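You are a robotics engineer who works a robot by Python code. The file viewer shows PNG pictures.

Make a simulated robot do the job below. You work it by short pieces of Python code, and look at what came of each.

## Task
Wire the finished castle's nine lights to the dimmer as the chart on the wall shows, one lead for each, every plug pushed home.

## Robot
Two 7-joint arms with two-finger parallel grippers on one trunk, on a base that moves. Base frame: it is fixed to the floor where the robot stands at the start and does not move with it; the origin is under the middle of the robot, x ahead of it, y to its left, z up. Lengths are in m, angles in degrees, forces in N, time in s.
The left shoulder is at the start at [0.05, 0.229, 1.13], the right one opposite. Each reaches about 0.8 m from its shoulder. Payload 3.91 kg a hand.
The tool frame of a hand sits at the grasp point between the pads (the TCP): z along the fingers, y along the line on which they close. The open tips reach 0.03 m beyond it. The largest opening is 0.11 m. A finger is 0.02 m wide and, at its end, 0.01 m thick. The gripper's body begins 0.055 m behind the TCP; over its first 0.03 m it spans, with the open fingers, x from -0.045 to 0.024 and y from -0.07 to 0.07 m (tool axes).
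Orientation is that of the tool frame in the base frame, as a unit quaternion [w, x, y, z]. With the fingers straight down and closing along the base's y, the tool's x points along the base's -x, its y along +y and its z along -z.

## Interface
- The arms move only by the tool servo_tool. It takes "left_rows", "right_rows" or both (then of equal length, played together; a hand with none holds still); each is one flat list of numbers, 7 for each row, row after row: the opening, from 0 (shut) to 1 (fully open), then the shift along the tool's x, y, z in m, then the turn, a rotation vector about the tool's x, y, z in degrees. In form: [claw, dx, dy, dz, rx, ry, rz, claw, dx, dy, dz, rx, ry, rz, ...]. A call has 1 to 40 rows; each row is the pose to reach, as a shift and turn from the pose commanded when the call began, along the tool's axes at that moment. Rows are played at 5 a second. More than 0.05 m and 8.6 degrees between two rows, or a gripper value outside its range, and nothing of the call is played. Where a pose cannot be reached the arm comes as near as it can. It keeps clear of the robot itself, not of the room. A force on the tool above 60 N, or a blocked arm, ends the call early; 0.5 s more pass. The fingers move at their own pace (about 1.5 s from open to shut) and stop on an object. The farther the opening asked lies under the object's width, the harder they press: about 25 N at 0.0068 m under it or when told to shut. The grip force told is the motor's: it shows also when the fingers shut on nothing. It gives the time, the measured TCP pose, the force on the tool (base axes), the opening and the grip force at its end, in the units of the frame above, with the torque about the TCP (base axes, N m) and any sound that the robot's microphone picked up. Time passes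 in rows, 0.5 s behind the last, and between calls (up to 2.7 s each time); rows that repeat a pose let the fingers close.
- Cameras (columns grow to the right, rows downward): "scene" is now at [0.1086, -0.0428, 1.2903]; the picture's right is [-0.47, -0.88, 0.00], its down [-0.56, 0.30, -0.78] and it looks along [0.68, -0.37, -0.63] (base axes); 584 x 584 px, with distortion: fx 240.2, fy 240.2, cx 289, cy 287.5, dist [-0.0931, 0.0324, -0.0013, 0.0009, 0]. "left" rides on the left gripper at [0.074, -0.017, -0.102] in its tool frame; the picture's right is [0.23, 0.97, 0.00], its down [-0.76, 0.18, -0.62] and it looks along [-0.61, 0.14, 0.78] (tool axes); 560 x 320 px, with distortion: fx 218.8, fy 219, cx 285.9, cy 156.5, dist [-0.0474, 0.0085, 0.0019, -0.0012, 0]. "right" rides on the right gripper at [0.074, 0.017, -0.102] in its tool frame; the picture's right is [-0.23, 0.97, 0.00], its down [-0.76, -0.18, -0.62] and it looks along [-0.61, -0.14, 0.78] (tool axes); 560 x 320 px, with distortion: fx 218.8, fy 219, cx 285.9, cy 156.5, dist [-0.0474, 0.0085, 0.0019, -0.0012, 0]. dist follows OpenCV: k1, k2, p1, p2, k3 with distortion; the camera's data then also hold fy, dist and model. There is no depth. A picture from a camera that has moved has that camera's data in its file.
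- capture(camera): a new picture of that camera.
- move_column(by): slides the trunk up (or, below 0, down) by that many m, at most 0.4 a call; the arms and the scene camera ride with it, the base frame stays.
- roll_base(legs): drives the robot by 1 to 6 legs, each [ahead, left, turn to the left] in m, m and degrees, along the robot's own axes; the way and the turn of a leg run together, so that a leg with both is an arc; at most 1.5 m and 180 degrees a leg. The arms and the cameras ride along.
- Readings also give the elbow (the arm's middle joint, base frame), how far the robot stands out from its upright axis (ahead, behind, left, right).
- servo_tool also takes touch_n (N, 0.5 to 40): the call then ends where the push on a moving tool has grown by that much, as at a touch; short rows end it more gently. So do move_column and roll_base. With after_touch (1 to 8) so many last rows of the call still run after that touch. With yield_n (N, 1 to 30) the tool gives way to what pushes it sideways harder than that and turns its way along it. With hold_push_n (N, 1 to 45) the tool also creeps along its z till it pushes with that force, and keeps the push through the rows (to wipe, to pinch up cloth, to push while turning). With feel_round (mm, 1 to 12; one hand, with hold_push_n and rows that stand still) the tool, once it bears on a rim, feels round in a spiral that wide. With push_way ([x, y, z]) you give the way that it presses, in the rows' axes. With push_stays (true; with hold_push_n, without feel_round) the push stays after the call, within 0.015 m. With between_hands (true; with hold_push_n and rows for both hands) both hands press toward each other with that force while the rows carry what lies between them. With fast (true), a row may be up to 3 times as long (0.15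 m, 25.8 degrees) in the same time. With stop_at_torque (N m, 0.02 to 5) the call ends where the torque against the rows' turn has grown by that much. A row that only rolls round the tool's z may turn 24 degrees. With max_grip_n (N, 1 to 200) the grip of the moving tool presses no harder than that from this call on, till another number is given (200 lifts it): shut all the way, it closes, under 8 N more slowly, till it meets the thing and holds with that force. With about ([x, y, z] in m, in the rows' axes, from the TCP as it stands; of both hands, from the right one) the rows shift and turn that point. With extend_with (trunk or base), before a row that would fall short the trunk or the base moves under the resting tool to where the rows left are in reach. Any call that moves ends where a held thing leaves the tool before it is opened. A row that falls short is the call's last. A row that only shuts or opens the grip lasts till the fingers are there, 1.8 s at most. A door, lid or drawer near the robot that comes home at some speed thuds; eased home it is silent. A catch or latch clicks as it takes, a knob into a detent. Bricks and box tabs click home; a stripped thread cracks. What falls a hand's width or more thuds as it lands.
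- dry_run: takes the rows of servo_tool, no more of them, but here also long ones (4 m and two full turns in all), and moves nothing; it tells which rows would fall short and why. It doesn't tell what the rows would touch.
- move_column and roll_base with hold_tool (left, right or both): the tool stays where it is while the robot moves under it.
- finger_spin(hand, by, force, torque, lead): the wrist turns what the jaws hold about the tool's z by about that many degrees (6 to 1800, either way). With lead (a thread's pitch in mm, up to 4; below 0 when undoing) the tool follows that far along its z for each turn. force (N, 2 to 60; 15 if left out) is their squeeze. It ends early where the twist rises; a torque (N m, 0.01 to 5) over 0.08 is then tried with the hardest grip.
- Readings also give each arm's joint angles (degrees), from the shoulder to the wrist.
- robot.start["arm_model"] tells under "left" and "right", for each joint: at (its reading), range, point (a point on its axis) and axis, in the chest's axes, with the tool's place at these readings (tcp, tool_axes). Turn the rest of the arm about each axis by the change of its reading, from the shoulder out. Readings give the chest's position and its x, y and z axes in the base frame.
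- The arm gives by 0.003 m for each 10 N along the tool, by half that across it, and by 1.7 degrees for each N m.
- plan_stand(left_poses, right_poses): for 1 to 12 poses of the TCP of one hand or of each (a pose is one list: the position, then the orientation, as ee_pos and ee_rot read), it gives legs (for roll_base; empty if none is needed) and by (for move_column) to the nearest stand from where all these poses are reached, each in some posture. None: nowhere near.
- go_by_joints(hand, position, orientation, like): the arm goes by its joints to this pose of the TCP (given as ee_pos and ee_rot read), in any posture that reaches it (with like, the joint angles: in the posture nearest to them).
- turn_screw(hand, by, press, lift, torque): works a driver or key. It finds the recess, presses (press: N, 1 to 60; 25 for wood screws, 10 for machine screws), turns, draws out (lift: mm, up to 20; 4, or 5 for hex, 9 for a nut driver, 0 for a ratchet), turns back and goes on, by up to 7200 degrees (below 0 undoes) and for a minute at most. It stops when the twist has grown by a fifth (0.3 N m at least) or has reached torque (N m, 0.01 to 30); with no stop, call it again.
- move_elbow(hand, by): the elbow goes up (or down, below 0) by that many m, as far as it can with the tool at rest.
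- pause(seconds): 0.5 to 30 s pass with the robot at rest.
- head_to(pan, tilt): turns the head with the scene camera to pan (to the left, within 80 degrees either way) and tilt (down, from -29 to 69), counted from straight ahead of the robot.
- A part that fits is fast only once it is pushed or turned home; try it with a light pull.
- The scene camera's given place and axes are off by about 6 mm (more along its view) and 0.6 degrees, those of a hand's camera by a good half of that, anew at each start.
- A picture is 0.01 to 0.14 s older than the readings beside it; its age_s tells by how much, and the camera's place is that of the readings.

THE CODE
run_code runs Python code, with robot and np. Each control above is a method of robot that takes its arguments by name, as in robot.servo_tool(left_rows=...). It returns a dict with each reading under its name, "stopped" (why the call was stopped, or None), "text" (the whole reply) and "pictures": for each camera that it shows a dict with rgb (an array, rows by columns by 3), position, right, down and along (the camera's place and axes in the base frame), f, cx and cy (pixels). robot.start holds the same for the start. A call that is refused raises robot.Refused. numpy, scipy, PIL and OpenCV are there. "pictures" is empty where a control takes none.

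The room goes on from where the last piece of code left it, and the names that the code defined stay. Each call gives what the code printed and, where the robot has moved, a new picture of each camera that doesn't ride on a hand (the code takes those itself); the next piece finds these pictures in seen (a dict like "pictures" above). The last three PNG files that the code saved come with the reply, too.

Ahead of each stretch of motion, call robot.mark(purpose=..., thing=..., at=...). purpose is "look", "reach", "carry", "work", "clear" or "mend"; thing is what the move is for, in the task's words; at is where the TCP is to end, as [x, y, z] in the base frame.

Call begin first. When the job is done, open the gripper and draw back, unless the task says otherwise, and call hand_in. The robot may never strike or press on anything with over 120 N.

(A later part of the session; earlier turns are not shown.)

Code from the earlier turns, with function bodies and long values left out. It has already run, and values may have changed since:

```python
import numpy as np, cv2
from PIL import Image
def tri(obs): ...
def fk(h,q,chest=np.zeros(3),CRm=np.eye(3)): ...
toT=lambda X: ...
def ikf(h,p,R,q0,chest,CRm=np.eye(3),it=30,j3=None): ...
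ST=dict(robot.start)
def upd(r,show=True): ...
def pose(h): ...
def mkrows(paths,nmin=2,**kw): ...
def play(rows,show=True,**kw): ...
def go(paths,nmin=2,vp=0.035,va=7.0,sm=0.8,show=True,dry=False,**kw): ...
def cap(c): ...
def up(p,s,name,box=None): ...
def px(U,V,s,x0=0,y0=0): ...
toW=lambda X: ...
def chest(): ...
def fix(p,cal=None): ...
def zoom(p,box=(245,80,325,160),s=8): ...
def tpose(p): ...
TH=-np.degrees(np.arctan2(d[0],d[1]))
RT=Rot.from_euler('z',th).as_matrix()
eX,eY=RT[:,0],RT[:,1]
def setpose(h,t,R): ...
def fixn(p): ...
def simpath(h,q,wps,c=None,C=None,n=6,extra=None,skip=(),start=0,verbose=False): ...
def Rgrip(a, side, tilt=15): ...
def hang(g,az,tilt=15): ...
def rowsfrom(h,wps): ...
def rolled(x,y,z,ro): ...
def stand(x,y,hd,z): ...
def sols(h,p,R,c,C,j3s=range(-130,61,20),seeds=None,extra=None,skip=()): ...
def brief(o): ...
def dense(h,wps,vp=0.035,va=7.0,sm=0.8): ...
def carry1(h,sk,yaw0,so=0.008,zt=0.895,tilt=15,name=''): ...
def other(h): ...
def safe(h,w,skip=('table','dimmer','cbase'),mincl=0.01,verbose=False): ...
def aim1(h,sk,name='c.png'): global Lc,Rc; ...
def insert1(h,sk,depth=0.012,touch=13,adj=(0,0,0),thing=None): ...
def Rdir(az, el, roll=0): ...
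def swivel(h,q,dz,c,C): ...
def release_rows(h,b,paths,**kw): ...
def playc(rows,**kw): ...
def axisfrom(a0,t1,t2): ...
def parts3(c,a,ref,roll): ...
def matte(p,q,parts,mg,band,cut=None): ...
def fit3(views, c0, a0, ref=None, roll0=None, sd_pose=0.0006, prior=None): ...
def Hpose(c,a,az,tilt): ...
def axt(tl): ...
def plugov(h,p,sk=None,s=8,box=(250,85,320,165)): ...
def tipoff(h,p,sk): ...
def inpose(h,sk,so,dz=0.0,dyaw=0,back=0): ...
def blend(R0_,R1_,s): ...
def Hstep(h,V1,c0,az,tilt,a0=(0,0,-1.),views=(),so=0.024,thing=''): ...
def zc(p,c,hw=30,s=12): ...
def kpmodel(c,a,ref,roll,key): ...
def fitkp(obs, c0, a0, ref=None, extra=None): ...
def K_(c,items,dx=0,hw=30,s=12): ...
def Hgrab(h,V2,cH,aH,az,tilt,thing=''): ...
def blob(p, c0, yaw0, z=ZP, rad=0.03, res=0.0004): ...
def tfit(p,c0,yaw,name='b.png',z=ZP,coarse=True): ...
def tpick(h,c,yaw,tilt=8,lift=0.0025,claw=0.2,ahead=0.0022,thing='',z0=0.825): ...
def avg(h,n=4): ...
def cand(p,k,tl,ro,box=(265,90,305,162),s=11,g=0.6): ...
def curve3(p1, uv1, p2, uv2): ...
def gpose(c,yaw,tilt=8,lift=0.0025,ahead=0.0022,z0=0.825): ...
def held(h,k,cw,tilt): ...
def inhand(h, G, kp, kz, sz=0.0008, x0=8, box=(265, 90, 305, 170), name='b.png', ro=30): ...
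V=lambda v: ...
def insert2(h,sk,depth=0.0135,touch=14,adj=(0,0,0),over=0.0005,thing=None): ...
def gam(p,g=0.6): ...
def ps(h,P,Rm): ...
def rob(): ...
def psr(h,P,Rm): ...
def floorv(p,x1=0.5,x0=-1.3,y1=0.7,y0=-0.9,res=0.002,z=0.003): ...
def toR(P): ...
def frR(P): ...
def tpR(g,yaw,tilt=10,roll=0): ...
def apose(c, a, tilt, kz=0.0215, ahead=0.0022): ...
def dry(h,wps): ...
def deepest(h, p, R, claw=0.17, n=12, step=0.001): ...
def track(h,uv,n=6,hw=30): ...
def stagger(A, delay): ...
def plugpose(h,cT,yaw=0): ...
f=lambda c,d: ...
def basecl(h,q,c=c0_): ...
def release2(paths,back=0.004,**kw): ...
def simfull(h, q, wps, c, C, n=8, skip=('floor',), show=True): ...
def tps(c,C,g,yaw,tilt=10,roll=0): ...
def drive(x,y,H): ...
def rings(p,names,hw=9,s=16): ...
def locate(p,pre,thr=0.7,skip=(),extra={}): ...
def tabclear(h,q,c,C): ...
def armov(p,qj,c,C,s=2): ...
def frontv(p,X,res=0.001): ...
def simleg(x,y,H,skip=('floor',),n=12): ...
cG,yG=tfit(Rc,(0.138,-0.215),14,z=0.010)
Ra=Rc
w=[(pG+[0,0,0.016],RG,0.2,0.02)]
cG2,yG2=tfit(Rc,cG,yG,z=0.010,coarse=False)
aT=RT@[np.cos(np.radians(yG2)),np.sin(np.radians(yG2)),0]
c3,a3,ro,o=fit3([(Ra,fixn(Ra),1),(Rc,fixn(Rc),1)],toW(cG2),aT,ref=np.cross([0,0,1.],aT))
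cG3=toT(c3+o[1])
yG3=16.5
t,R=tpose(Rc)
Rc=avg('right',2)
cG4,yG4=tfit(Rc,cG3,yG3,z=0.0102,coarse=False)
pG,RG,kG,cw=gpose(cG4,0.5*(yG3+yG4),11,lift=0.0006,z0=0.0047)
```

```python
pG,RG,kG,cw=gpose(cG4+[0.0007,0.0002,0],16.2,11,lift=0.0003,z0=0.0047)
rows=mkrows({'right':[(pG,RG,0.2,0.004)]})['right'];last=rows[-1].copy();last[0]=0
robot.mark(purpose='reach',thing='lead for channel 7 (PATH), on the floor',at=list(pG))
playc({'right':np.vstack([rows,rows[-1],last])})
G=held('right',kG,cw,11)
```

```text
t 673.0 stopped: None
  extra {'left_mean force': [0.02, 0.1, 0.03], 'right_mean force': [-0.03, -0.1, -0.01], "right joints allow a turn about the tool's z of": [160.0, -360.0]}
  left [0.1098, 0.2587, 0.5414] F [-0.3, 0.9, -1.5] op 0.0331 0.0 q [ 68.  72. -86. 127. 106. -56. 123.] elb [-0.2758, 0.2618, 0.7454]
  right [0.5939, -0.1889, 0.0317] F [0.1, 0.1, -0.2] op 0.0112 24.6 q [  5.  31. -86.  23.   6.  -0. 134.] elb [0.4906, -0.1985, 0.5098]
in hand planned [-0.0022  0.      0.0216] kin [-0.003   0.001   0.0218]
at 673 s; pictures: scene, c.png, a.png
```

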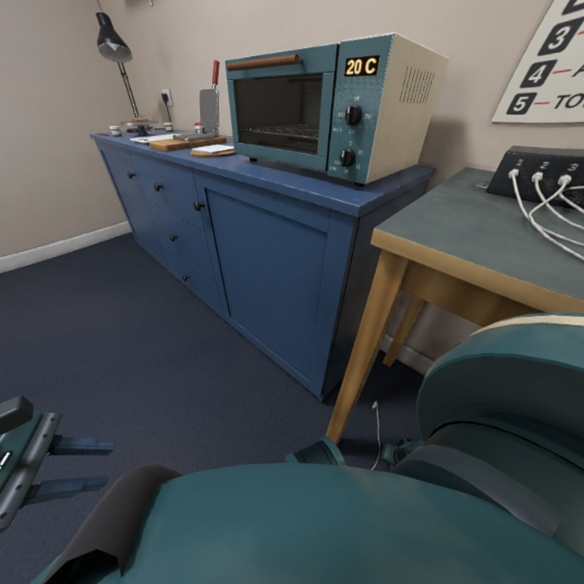

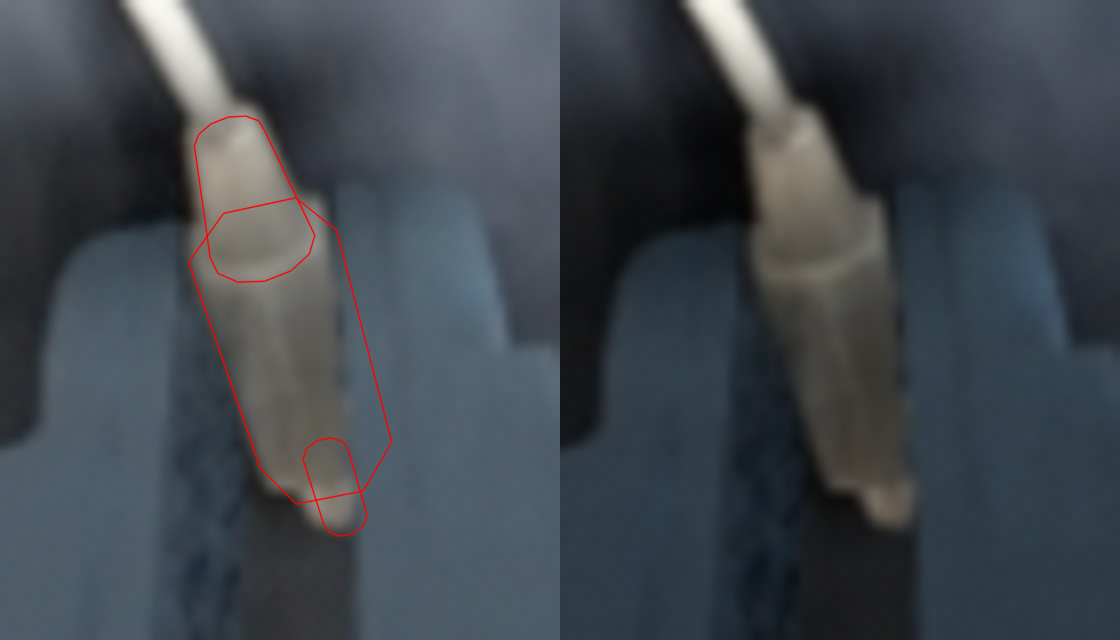

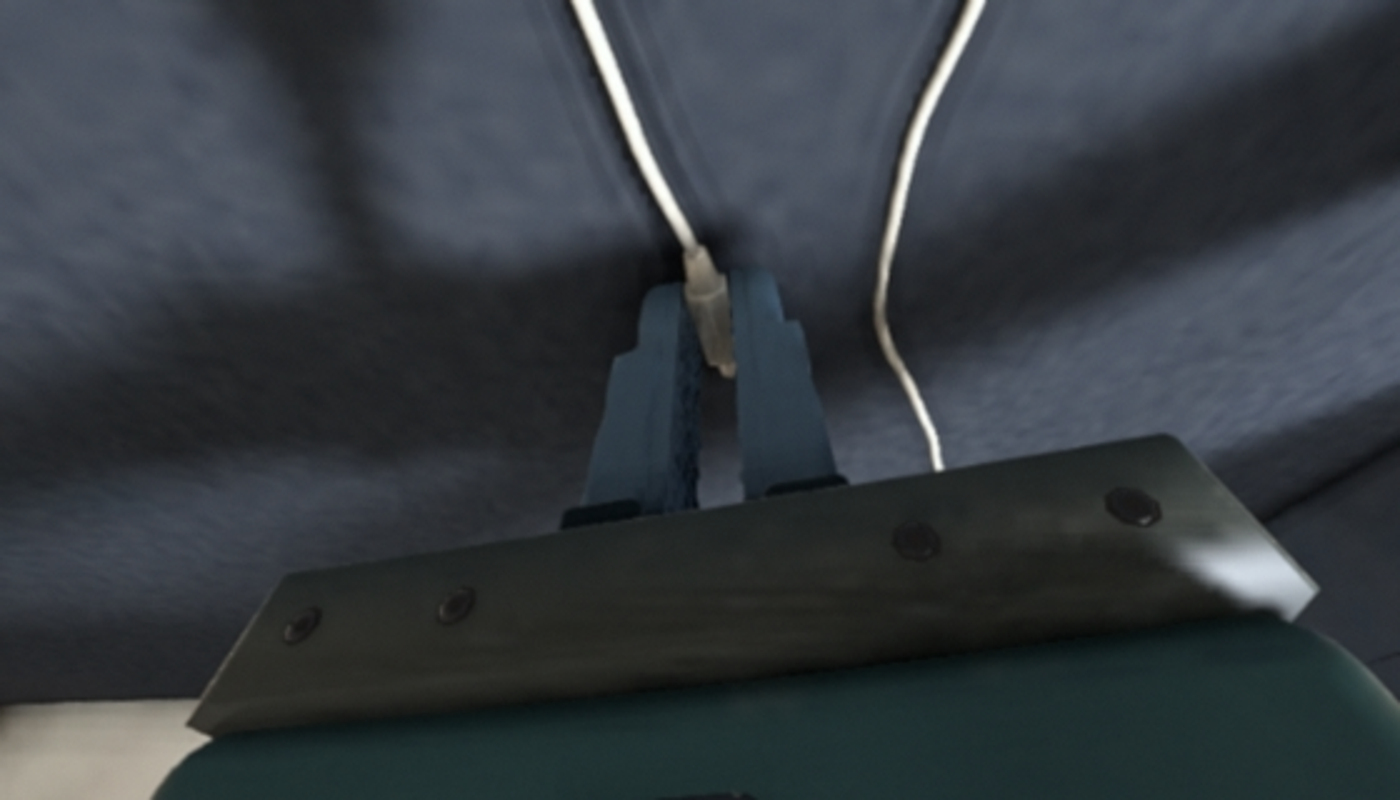

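```python
p,R=pose('right');w=[(p+[0,0,0.035]-eX*0.012,R,0,0.015)]
c,C=chest();simfull('right',ST['right_joint angles'],w,c,C)
robot.mark(purpose='carry',thing='lead for channel 7 (PATH)',at=list(w[0][0]))
go({'right':w});G2=cap('right');Image.fromarray(np.hstack([plugov('right',G2),zoom(gam(G2),(250,85,320,165))])).save('c.png')
simleg(-0.66,-0.17,6,n=24)
```

```text
[  1.  44. -80.  50.   3. -15. 134.] margin (26, 4) room (0.018, 'apron:0') base (0.045, 2) step 5
t 675.6 stopped: None
  extra {"right joints allow a turn about the tool's z of": [140.0, -360.0]}
  left [0.1098, 0.2587, 0.5414] F [0.2, 0.0, 0.3] op 0.0331 0.1 q [ 68.  72. -86. 127. 106. -56. 123.] elb [-0.2758, 0.2618, 0.7454]
  right [0.5833, -0.186, 0.0673] F [0.4, -0.3, 0.1] op 0.0112 24.8 q [  1.  44. -80.  51.   4. -15. 133.] elb [0.5389, -0.2387, 0.5526]
{'left': (0.314, 'legL:9', np.float64(1.0)), 'right': (0.017, 'apron:0', np.float64(0.0)), 'base': (0.084, 'legL:0', np.float64(0.0))}
at 676 s; pictures: scene, c.png
```

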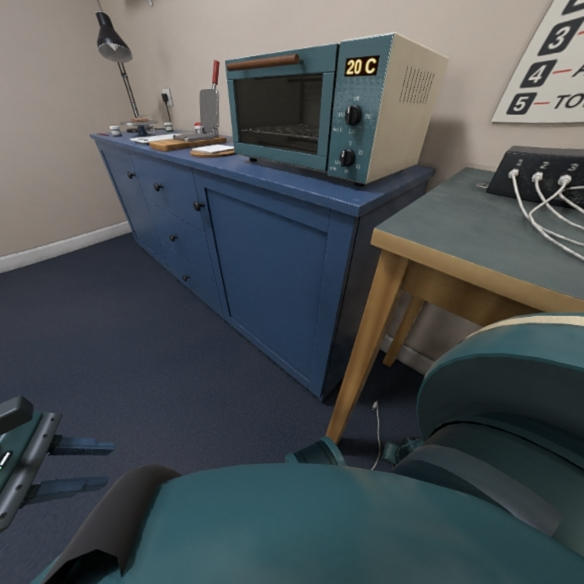

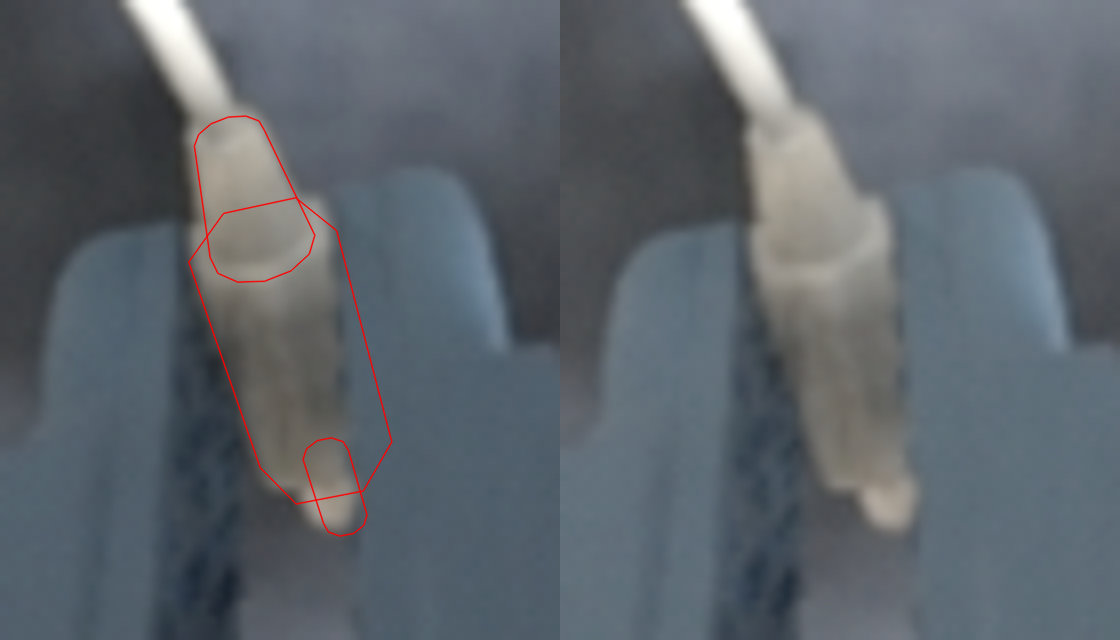

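```python
c,C=chest();c2,C2=stand(-0.66,-0.17,6,c[2]+0.4);gp=c2+C2@(C.T@(pose('right')[0]-c))
robot.mark(purpose='carry',thing='lead for channel 7 (PATH)',at=list(gp))
r=drive(-0.66,-0.17,6)
assert r['stopped'] is None and ST['right_opening']>0.009
r=upd(robot.move_column(by=0.4))
G2=cap('right');up(gam(G2),2.5,'a.png')
o,Rb=rob();HT=np.degrees(np.arctan2(Rb[1,0],Rb[0,0]))-TH;c,C=chest();print(c)
pH,RH=tpR([0.45,0.02,c[2]+0.215],35,55)
q1,e,_=ikf('right',pH,RH,[109,11,-42,92,70,-101,40],c,C);q0=np.array(ST['right_joint angles']);w=[]
for s in np.linspace(0,1,11)[1:]:
    t,R,pts,_=fk('right',q0+(q1-q0)*s,c,C);p_=toR(t);p_[0]-=0.09*np.sin(np.pi*s)**2;w.append((frR(p_),R,0));print(p_.round(2),toT(w[-1][0]).round(2))
pt=[0.425,0.008,c[2]-0.405];ph,Rh=Hpose(frR(pt),[0,0,-1],HT-100,24);wl=[(ph-Rh[:,2]*0.12+Rh[:,1]*0.035,Rh,0.3)]
simfull('right',ST['right_joint angles'],w,c,C,n=3);simfull('left',ST['left_joint angles'],wl,c,C)
rows=mkrows({'right':w,'left':wl},vp=0.04);print(len(rows['right']),np.linalg.norm(np.diff(rows['right'][:,1:4],axis=0),axis=1).max(),np.linalg.norm(np.diff(rows['right'][:,4:],axis=0),axis=1).max())
print(robot.dry_run(**{h+'_rows':[float(x) for x in v.ravel()] for h,v in rows.items()})['text'])
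```

```text
t 679.6 stopped: None
  left [0.1368, 0.1148, 0.541] F [-0.5, 0.8, -0.3] op 0.0331 0.0 q [ 68.  72. -86. 127. 106. -56. 123.] elb [-0.0148, 0.4732, 0.7441]
  right [-0.0825, -0.4965, 0.0669] F [-0.2, 0.6, -0.3] op 0.0112 24.8 q [  1.  44. -80.  51.   4. -15. 133.] elb [-0.1483, -0.4793, 0.5522]
leg [ -0.248   0.225 -64.903] now [-0.663 -0.162] 4.4 None
t 685.3 stopped: None
  left [0.1367, 0.1158, 0.9404] F [-0.6, 0.5, -0.1] op 0.0331 0.1 q [ 68.  72. -86. 127. 106. -56. 123.] elb [-0.0131, 0.468, 1.1427]
  right [-0.0821, -0.4966, 0.4667] F [0.0, -0.4, -0.7] op 0.0112 25.2 q [  1.  45. -79.  52.   4. -15. 133.] elb [-0.1497, -0.4787, 0.9487]
[-0.1899 -0.0437  1.1825]
[ 0.26 -0.41  0.49] [-0.37 -0.55  0.49]
[ 0.37 -0.35  0.55] [-0.27 -0.49  0.55]
[ 0.45 -0.3   0.63] [-0.19 -0.43  0.63]
[ 0.52 -0.25  0.74] [-0.13 -0.37  0.74]
[ 0.56 -0.19  0.86] [-0.09 -0.31  0.86]
[ 0.59 -0.13  1.  ] [-0.07 -0.25  1.  ]
[ 0.59 -0.08  1.13] [-0.06 -0.2   1.13]
[ 0.57 -0.04  1.24] [-0.09 -0.16  1.24]
[ 0.52 -0.01  1.34] [-0.14 -0.13  1.34]
[0.43 0.01 1.41] [-0.23 -0.12  1.41]
    [ 13.  42. -80.  57.   7. -24. 129.] margin (40, 7) room (0.153, 'wall:2') base (0.108, 8) step 4
    [ 22.  42. -79.  66.  11. -33. 126.] margin (44, 7) room (0.164, 'wall:2') base (0.138, 8) step 4
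    [ 32.  43. -78.  78.  16. -43. 121.] margin (48, 7) room (0.167, 'wall:2') base (0.207, 8) step 5
    [ 42.  44. -76.  89.  24. -53. 114.] margin (53, 7) room (0.112, 'table:17') base (0.3, 8) step 5
    [ 55.  42. -73.  97.  33. -62. 105.] margin (47, 4) room (0.068, 'table:17') base (0.408, 8) step 4
    [ 68.  37. -69.  99.  45. -69.  95.] margin (44, 4) room (0.091, 'table:14') base (0.523, 14) step 5
    [ 82.  31. -65.  96.  55. -75.  82.] margin (40, 6) room (0.19, 'table:14') base (0.62, 2) step 5
    [ 94.  25. -61.  92.  64. -80.  68.] margin (35, 6) room (0.242, 'wall:2') base (0.672, 0) step 5
    [105.  20. -58.  90.  72. -85.  55.] margin (30, 6) room (0.27, 'wall:2') base (0.692, 0) step 5
    [116.  17. -54.  92.  79. -92.  43.] margin (23, 6) room (0.289, 'wall:2') base (0.711, 0) step 4
    [ 48.  50. -79.  82. 141. -59.  75.] margin (22, 4) room (0.198, 'table:9') base (0.389, 17) step 7
35 0.03961197142976919 7.064283590831314
every row is in reach
at 687 s; pictures: scene, a.png
```

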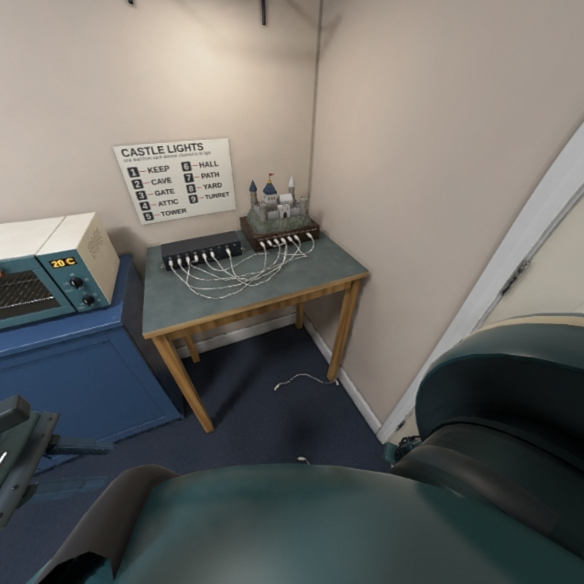

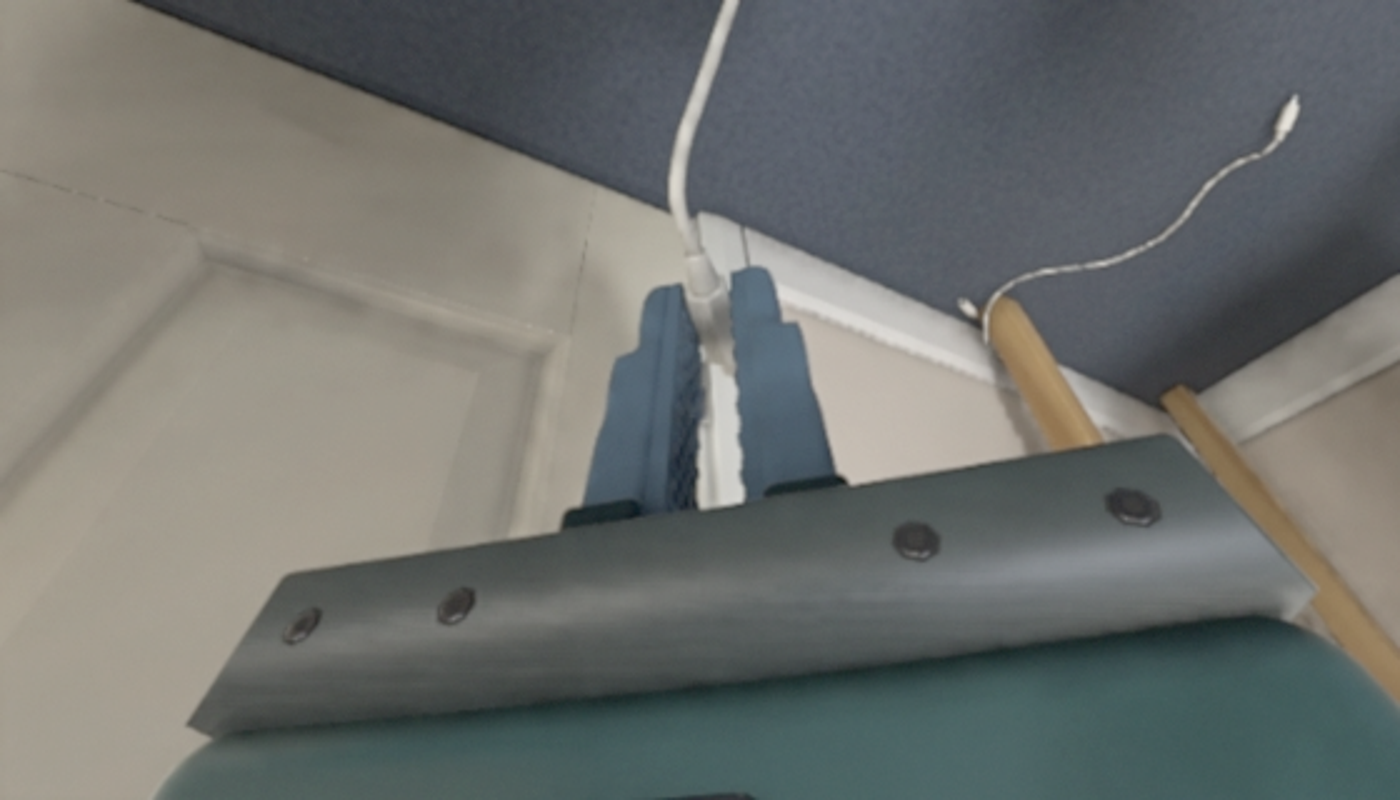

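```python
robot.mark(purpose='carry',thing='lead for channel 7 (PATH)',at=list(w[-1][0]))
r=play(rows);print(r.get('heard'))
V1=cap('left');up(V1,2.5,'a.png')
```

```text
t 695.2 stopped: None
  extra {"left joints allow a turn about the tool's z of": [260.0, -110.0], "right joints allow a turn about the tool's z of": [140.0, -210.0]}
  left [0.2315, 0.0811, 0.8365] F [0.2, -0.6, 0.6] op 0.0331 0.0 q [ 46.  49. -76.  82. 139. -59.  76.] elb [0.0396, 0.3996, 1.0387]
  right [0.2451, -0.0478, 1.4114] F [0.4, -0.6, 0.5] op 0.0112 25.1 q [115.  17. -53.  94.  78. -93.  44.] elb [0.1171, -0.3628, 1.3243]
None
at 696 s; pictures: scene, a.png
```

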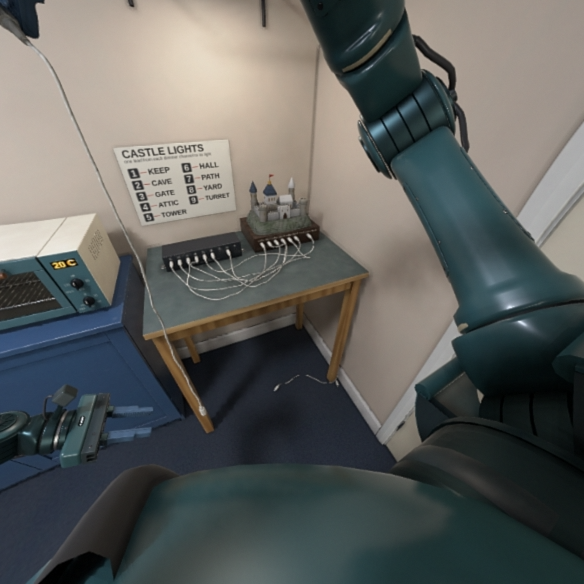

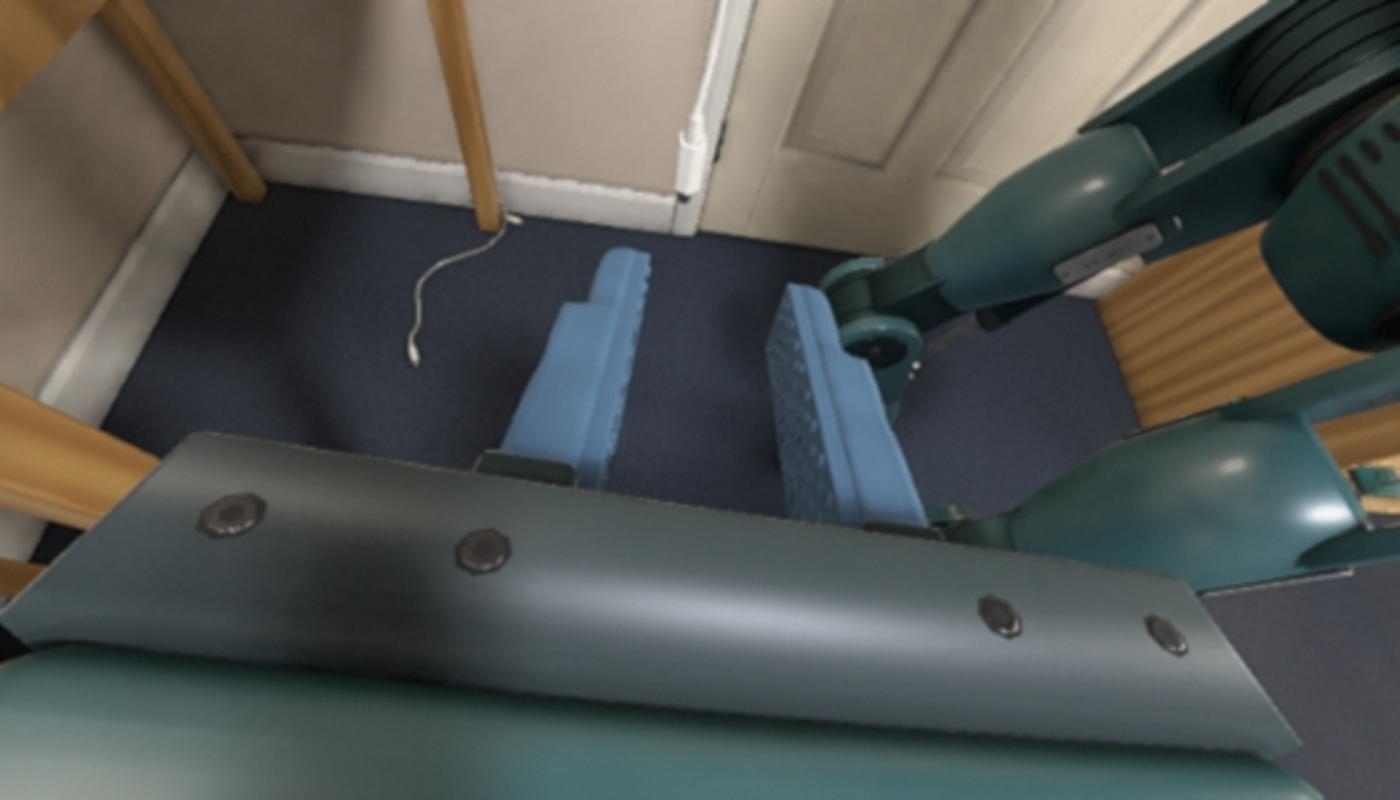

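```python
V1,out=track('left',(278,62),n=5,hw=26)
Sc=cap('scene');Image.fromarray(np.hstack([zc(V1,(278,62),30,10),zc(Sc,(203,410),30,10)])).save('a.png')
```

```text
[(np.int64(264), np.int64(61)), (np.int64(264), np.int64(61)), (np.int64(264), np.int64(61)), (np.int64(264), np.int64(61)), (np.int64(264), np.int64(61))]
at 698 s; pictures: b.png, a.png
```

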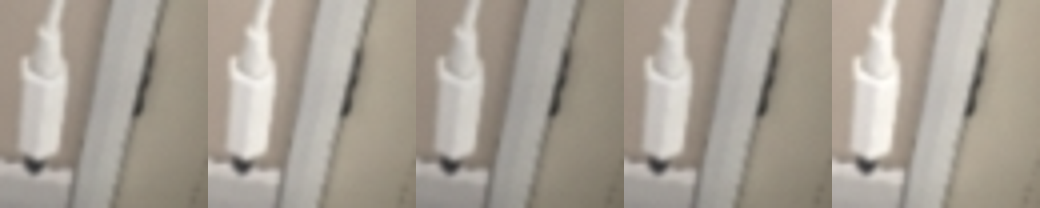

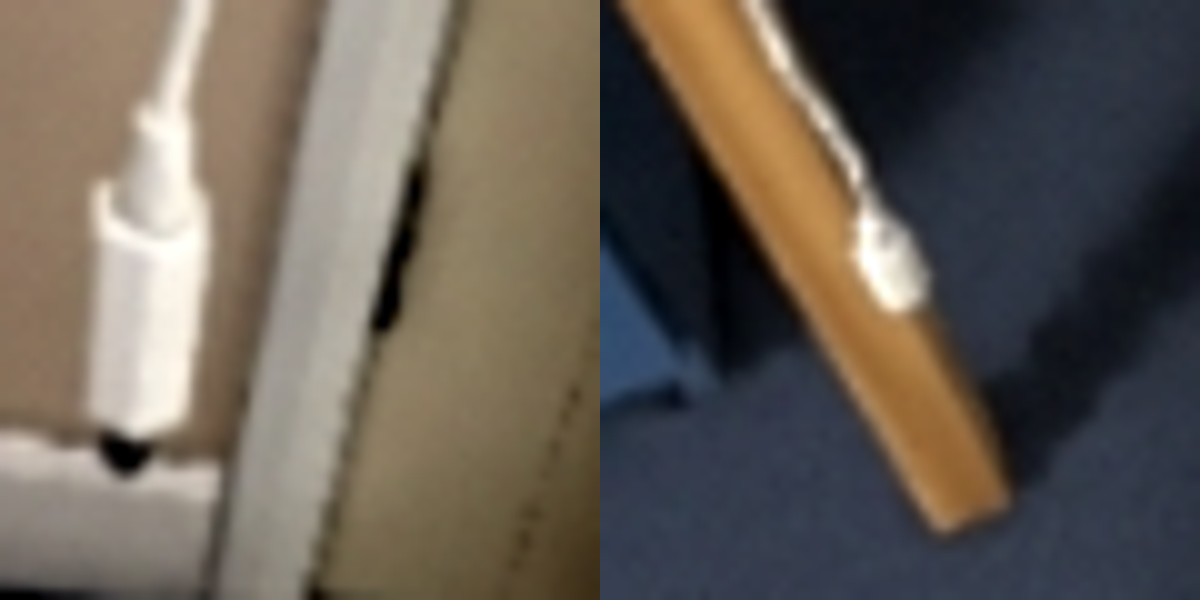

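```python
c0,res=tri([(fixn(V1),261.8,62.7),(fix(Sc),201.7,406.3)]);print(toR(c0),res)
V2,cH,aH=Hstep('left',V1,c0,HT-100,22,views=[(Sc,fix(Sc),0.5)],thing='free plug of the lead for channel 7')
c3,a3,ro,o=fit3([(V1,fixn(V1),1),(V2,fixn(V2),1),(Sc,fix(Sc),0.7)],cH,aH)
print(toT(c3+o[1]),toT(cH))
```

```text
[0.4151 0.011  0.7817] [0.0005, 0.0005]
fit [-0.2505 -0.119   0.7819] axis [-0.031 -0.016 -0.999] roll 24 cost 3.29 offs [[-0.1, -0.0, -0.1], [0.8, 0.2, 0.4]]
left [ 44.  32. -78.  71. 138. -53.  76.] ((24.261815176173144, 5), (0.16142500010329755, 'table:9'))
t 699.7 stopped: None
  extra {"left joints allow a turn about the tool's z of": [260.0, -110.0]}
  left [0.238, -0.008, 0.7986] F [-0.4, -0.4, -0.8] op 0.0331 0.0 q [ 46.  35. -78.  72. 140. -55.  75.] elb [0.0696, 0.3363, 1.0011]
  right [0.2451, -0.0478, 1.4114] F [-0.4, -0.5, -0.6] op 0.0105 25.1 q [116.  18. -54.  93.  79. -92.  44.] elb [0.1138, -0.3624, 1.3259]
fit [-0.2506 -0.1183  0.7823] axis [-0.03   0.036 -0.999] roll 38 cost 9.54 offs [[-0.2, -0.2, -0.3], [0.2, 0.2, 0.3]]
fit [-0.2503 -0.1175  0.7829] axis [-0.03   0.036 -0.999] roll 38 cost 11.54 offs [[-0.4, -0.2, -0.2], [0.2, 0.4, 0.2], [0.9, -1.0, 0.4]]
[-0.2502 -0.1171  0.7831] [-0.2504 -0.1181  0.7825]
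at 700 s; pictures: scene, a.png, c.png
```

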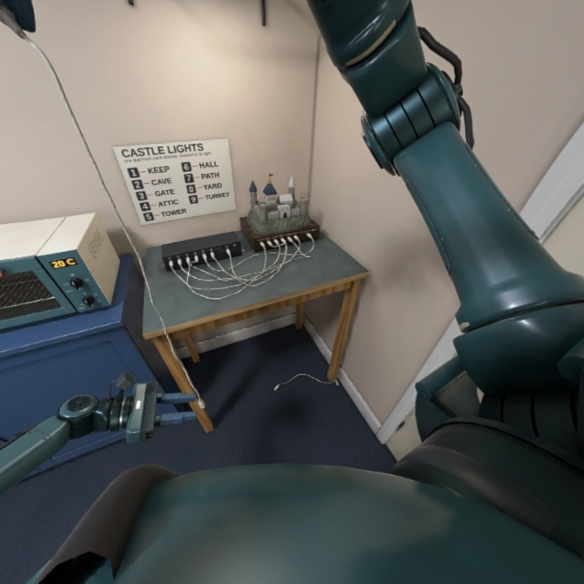

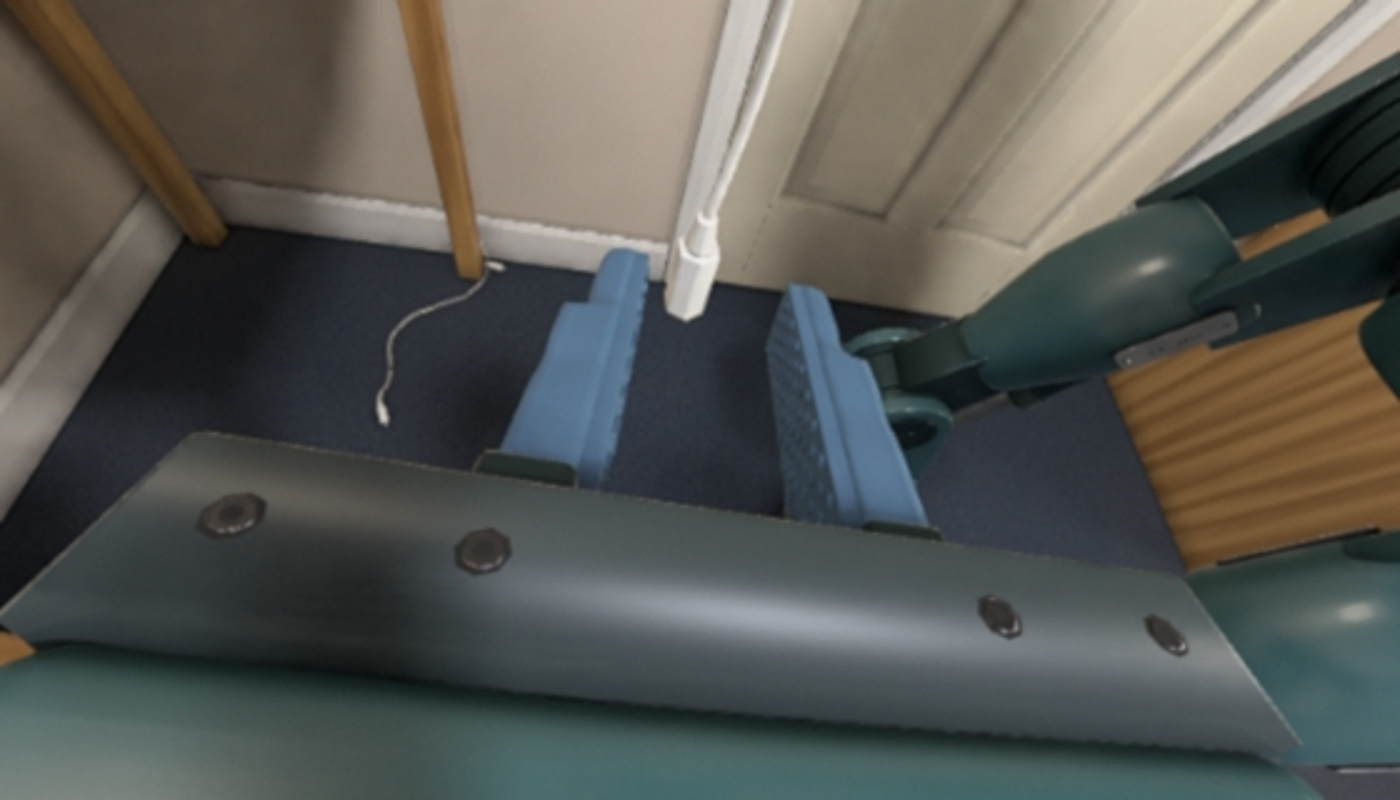

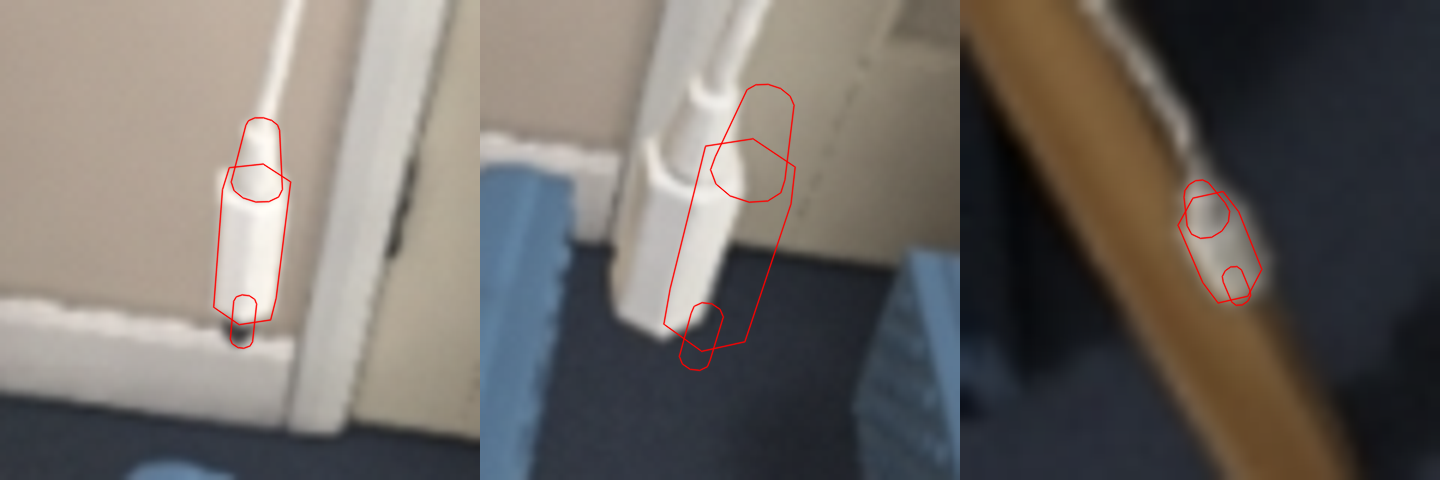

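```python
G3=cap('right');V2b,out=track('left',(277,110),n=4,hw=26);Sc2=cap('scene')
Image.fromarray(np.hstack([plugov('right',G3),zoom(gam(G3),(250,85,320,165))])).save('c.png')
Image.fromarray(np.hstack([zc(V2b,(277,108),30,12),zc(Sc2,(200,403),30,12)])).save('a.png');print(ST['right_opening'])
```

```text
[(np.int64(277), np.int64(121)), (np.int64(277), np.int64(121)), (np.int64(277), np.int64(121)), (np.int64(277), np.int64(121))]
0.0105
at 700 s; pictures: b.png, c.png, a.png
```

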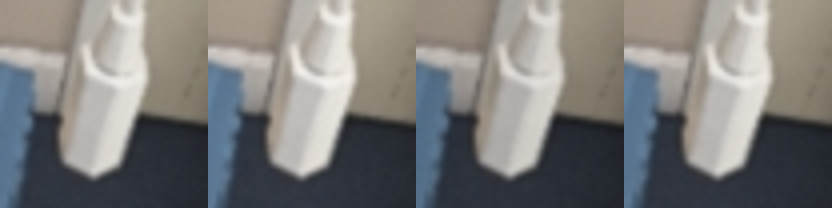

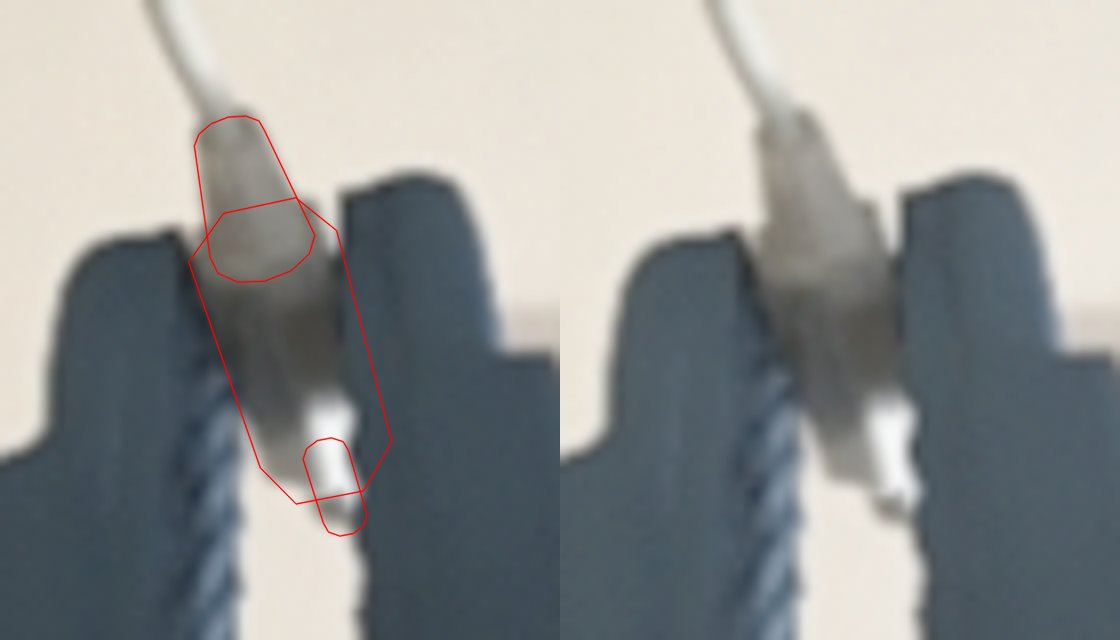

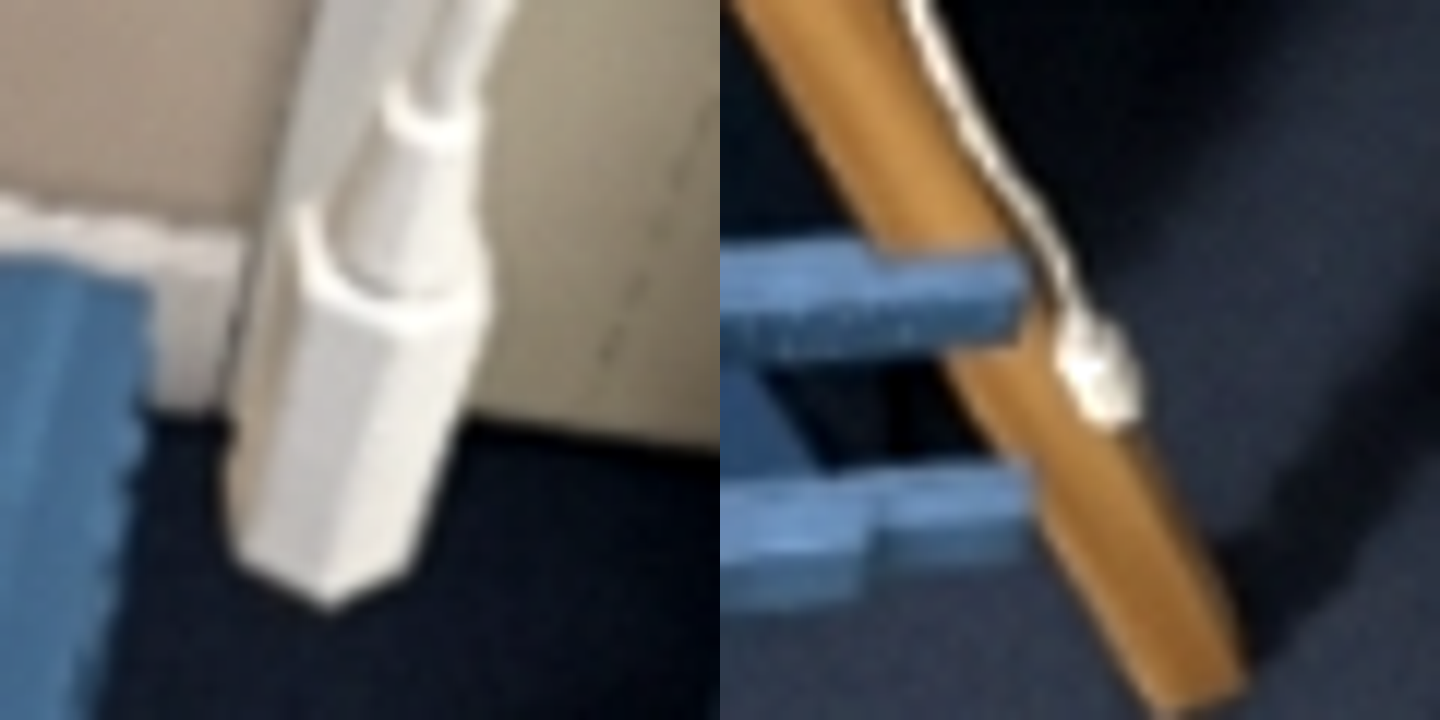

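```python
c0,res=tri([(fixn(V2b),*px(352,430,12,247,78)),(fix(Sc2),201.2,403.5)]);print(toT(c0),res)
kp=K_((277,108),[('boot',(432,113)),(('f',0),(329,606)),(('f',-1),(238,556)),(('f',1),(414,567)),(('r',0),(413,324)),(('r',-1),(305,275)),(('r',1),(486,300))])
c4,a4,o4=fitkp([(V2b,fixn(V2b),kp,0.4),(Sc2,fix(Sc2),[('c',(201.4,403.5))],0.6)],c0,[0,0,-1.])
print('before',toT(c3),a3@RT)
```

```text
[-0.2438 -0.119   0.7805] [0.0011, 0.0011]
kp fit [-0.2446 -0.1202  0.7812] axis [-0.018  0.023 -1.   ] cost 5.5 sd [0.8 1.2 1.5 0.6 0.4] offs [[-0.2, -0.0, -0.1], [0.2, 0.0, 0.1]]
before [-0.2503 -0.1175  0.7829] [-0.0295  0.036  -0.9989]
at 700 s; pictures: c.png
```

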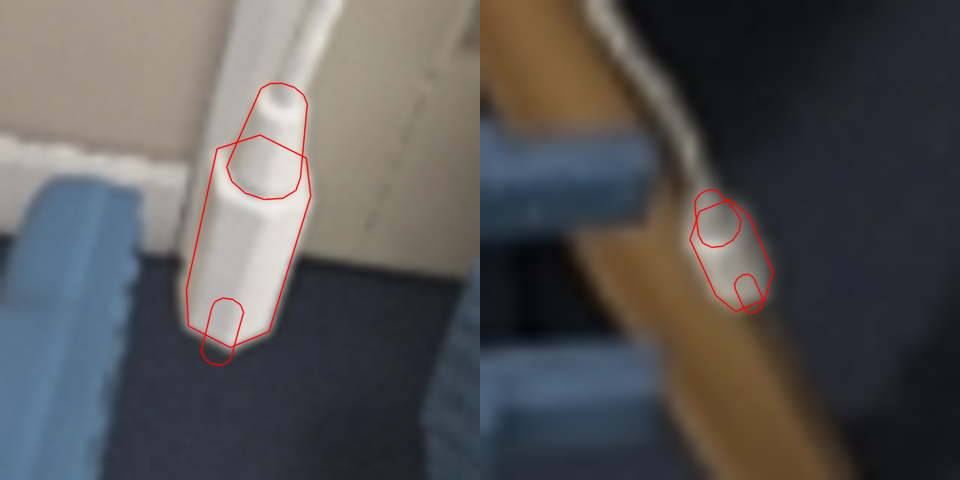

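```python
qv=fixn(V2b);d=qv['position']-c4;d/=np.linalg.norm(d);cH2=c4+o4[0]+d*0.0022
aH2=a4+RT@[0,-0.01,0];aH2/=np.linalg.norm(aH2)
Hgrab('left',V2b,cH2,aH2,HT-100,22,thing='free plug of the lead for channel 7')
GL=cap('left');Image.fromarray(np.hstack([plugov('left',GL),zoom(GL,(250,85,320,165))])).save('b.png')
G3=cap('right');Image.fromarray(np.hstack([plugov('right',G3),zoom(gam(G3),(250,85,320,165))])).save('c.png')
```

```text
t 701.9 stopped: None
  extra {'left_mean force': [-0.02, -0.04, 0.1], 'right_mean force': [-0.22, -0.12, -0.03], "left joints allow a turn about the tool's z of": [260.0, -110.0]}
  left [0.2365, -0.0303, 0.7906] F [-0.1, -0.3, 0.6] op 0.0108 25.2 q [ 46.  32. -80.  71. 137. -52.  77.] elb [0.074, 0.3236, 0.9976]
  right [0.2451, -0.0478, 1.4114] F [0.0, 0.3, -0.1] op 0.0105 25.1 q [116.  18. -54.  93.  79. -92.  44.] elb [0.1138, -0.3624, 1.3259]
in hand by kinematics [-0.0017 -0.0011  0.0174] [-0.9282 -0.004   0.3721]
at 702 s; pictures: scene, b.png, c.png
```

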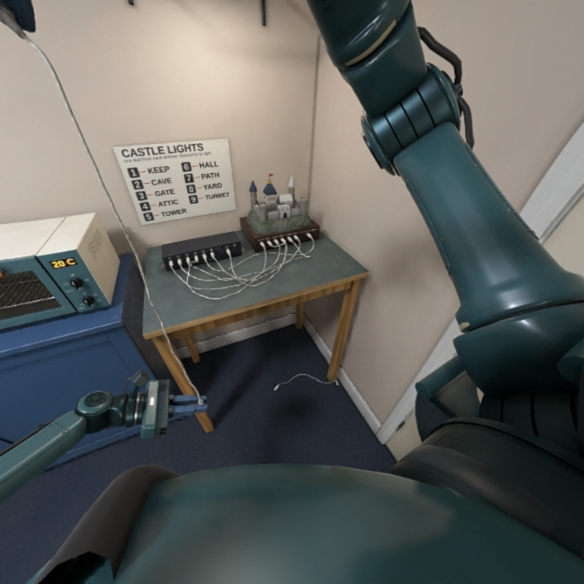

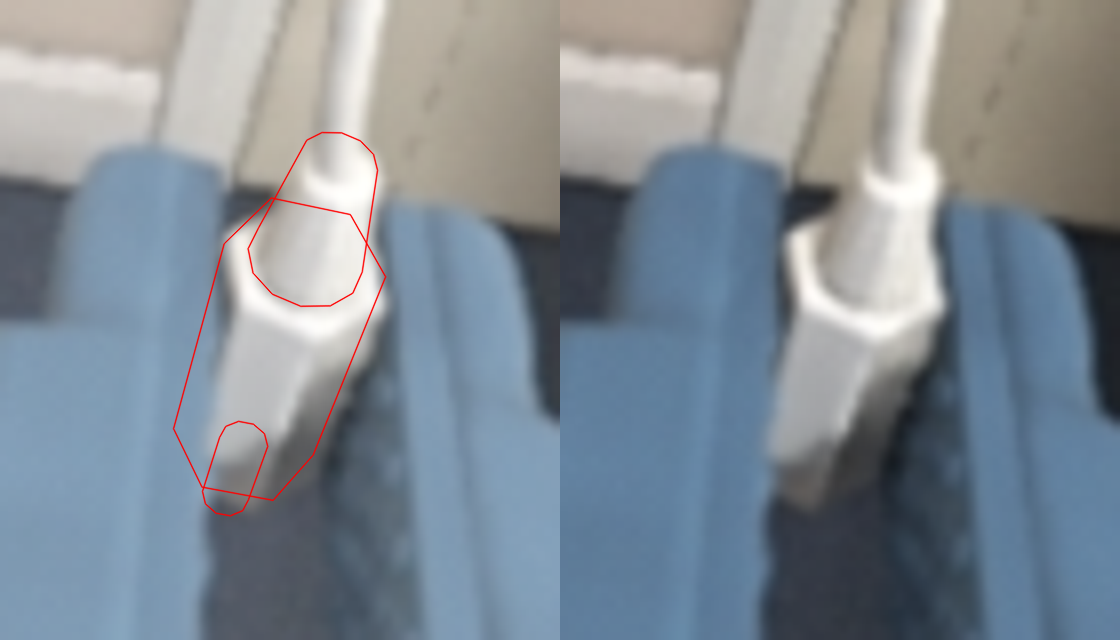

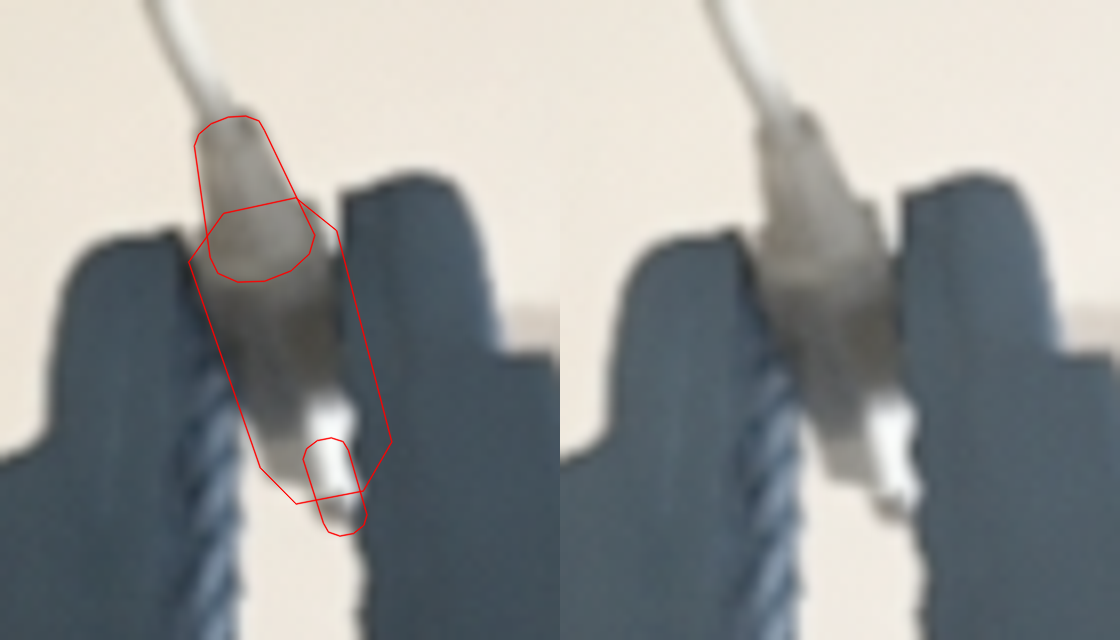

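```python
c,C=chest()
wr=[(*tpR([0.48,-0.11,1.22],15,45),0),(*tpR([0.47,-0.26,1.02],0,16),0)];wl=[(*tpR([0.49,0.06,1.0],0,24),0)]
simfull('right',ST['right_joint angles'],wr,c,C);simfull('left',ST['left_joint angles'],wl,c,C)
A={'right':mkrows({'right':wr})['right'],'left':mkrows({'left':wl})['left']};rows=stagger(A,{'left':4})
pr,Rr_=pose('right');pl,Rl=pose('left')
print([round(float(np.linalg.norm(pr+Rr_@a[1:4]-pl-Rl@b[1:4])),3) for a,b in zip(rows['right'],rows['left'])])
robot.mark(purpose='carry',thing='lead for channel 7 (PATH)',at=list(wr[-1][0]))
playc(rows)
GL=avg('left',3);G3=avg('right',3)
Image.fromarray(np.hstack([plugov('left',GL),zoom(gam(GL),(250,85,320,165))])).save('b.png')
Image.fromarray(np.hstack([plugov('right',G3),zoom(gam(G3),(250,85,320,165))])).save('c.png')
```

```text
[ 99.  39. -62. 117.  71. -95.  58.] margin (20, 6) room (0.195, 'wall:2') base (0.695, 0) step 4
    [ 79.  59. -70. 114.  76. -93.  53.] margin (19, 6) room (0.117, 'wall:2') base (0.613, 17) step 3
    [ 104.   26. -105.  107.   76.  -75.   85.] margin (36, 5) room (0.152, 'table:9') base (0.369, 17) step 9
[0.61, 0.587, 0.561, 0.537, 0.508, 0.475, 0.443, 0.413, 0.387, 0.364, 0.347, 0.334, 0.328, 0.328, 0.327, 0.325, 0.323, 0.321, 0.32, 0.32, 0.32, 0.321, 0.321]
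t 707.1 stopped: None
  extra {"left joints allow a turn about the tool's z of": [260.0, -90.0], "right joints allow a turn about the tool's z of": [120.0, -220.0]}
  left [0.295, 0.0029, 1.0211] F [-0.2, -0.6, -0.1] op 0.0108 25.1 q [ 105.   26. -105.  108.   76.  -75.   84.] elb [0.1513, 0.2928, 1.2515]
  right [0.2677, -0.3168, 1.0395] F [-0.2, -0.2, -0.3] op 0.0105 25.6 q [ 80.  58. -71. 113.  77. -92.  52.] elb [0.019, -0.5346, 1.1602]
at 707 s; pictures: scene, b.png, c.png
```

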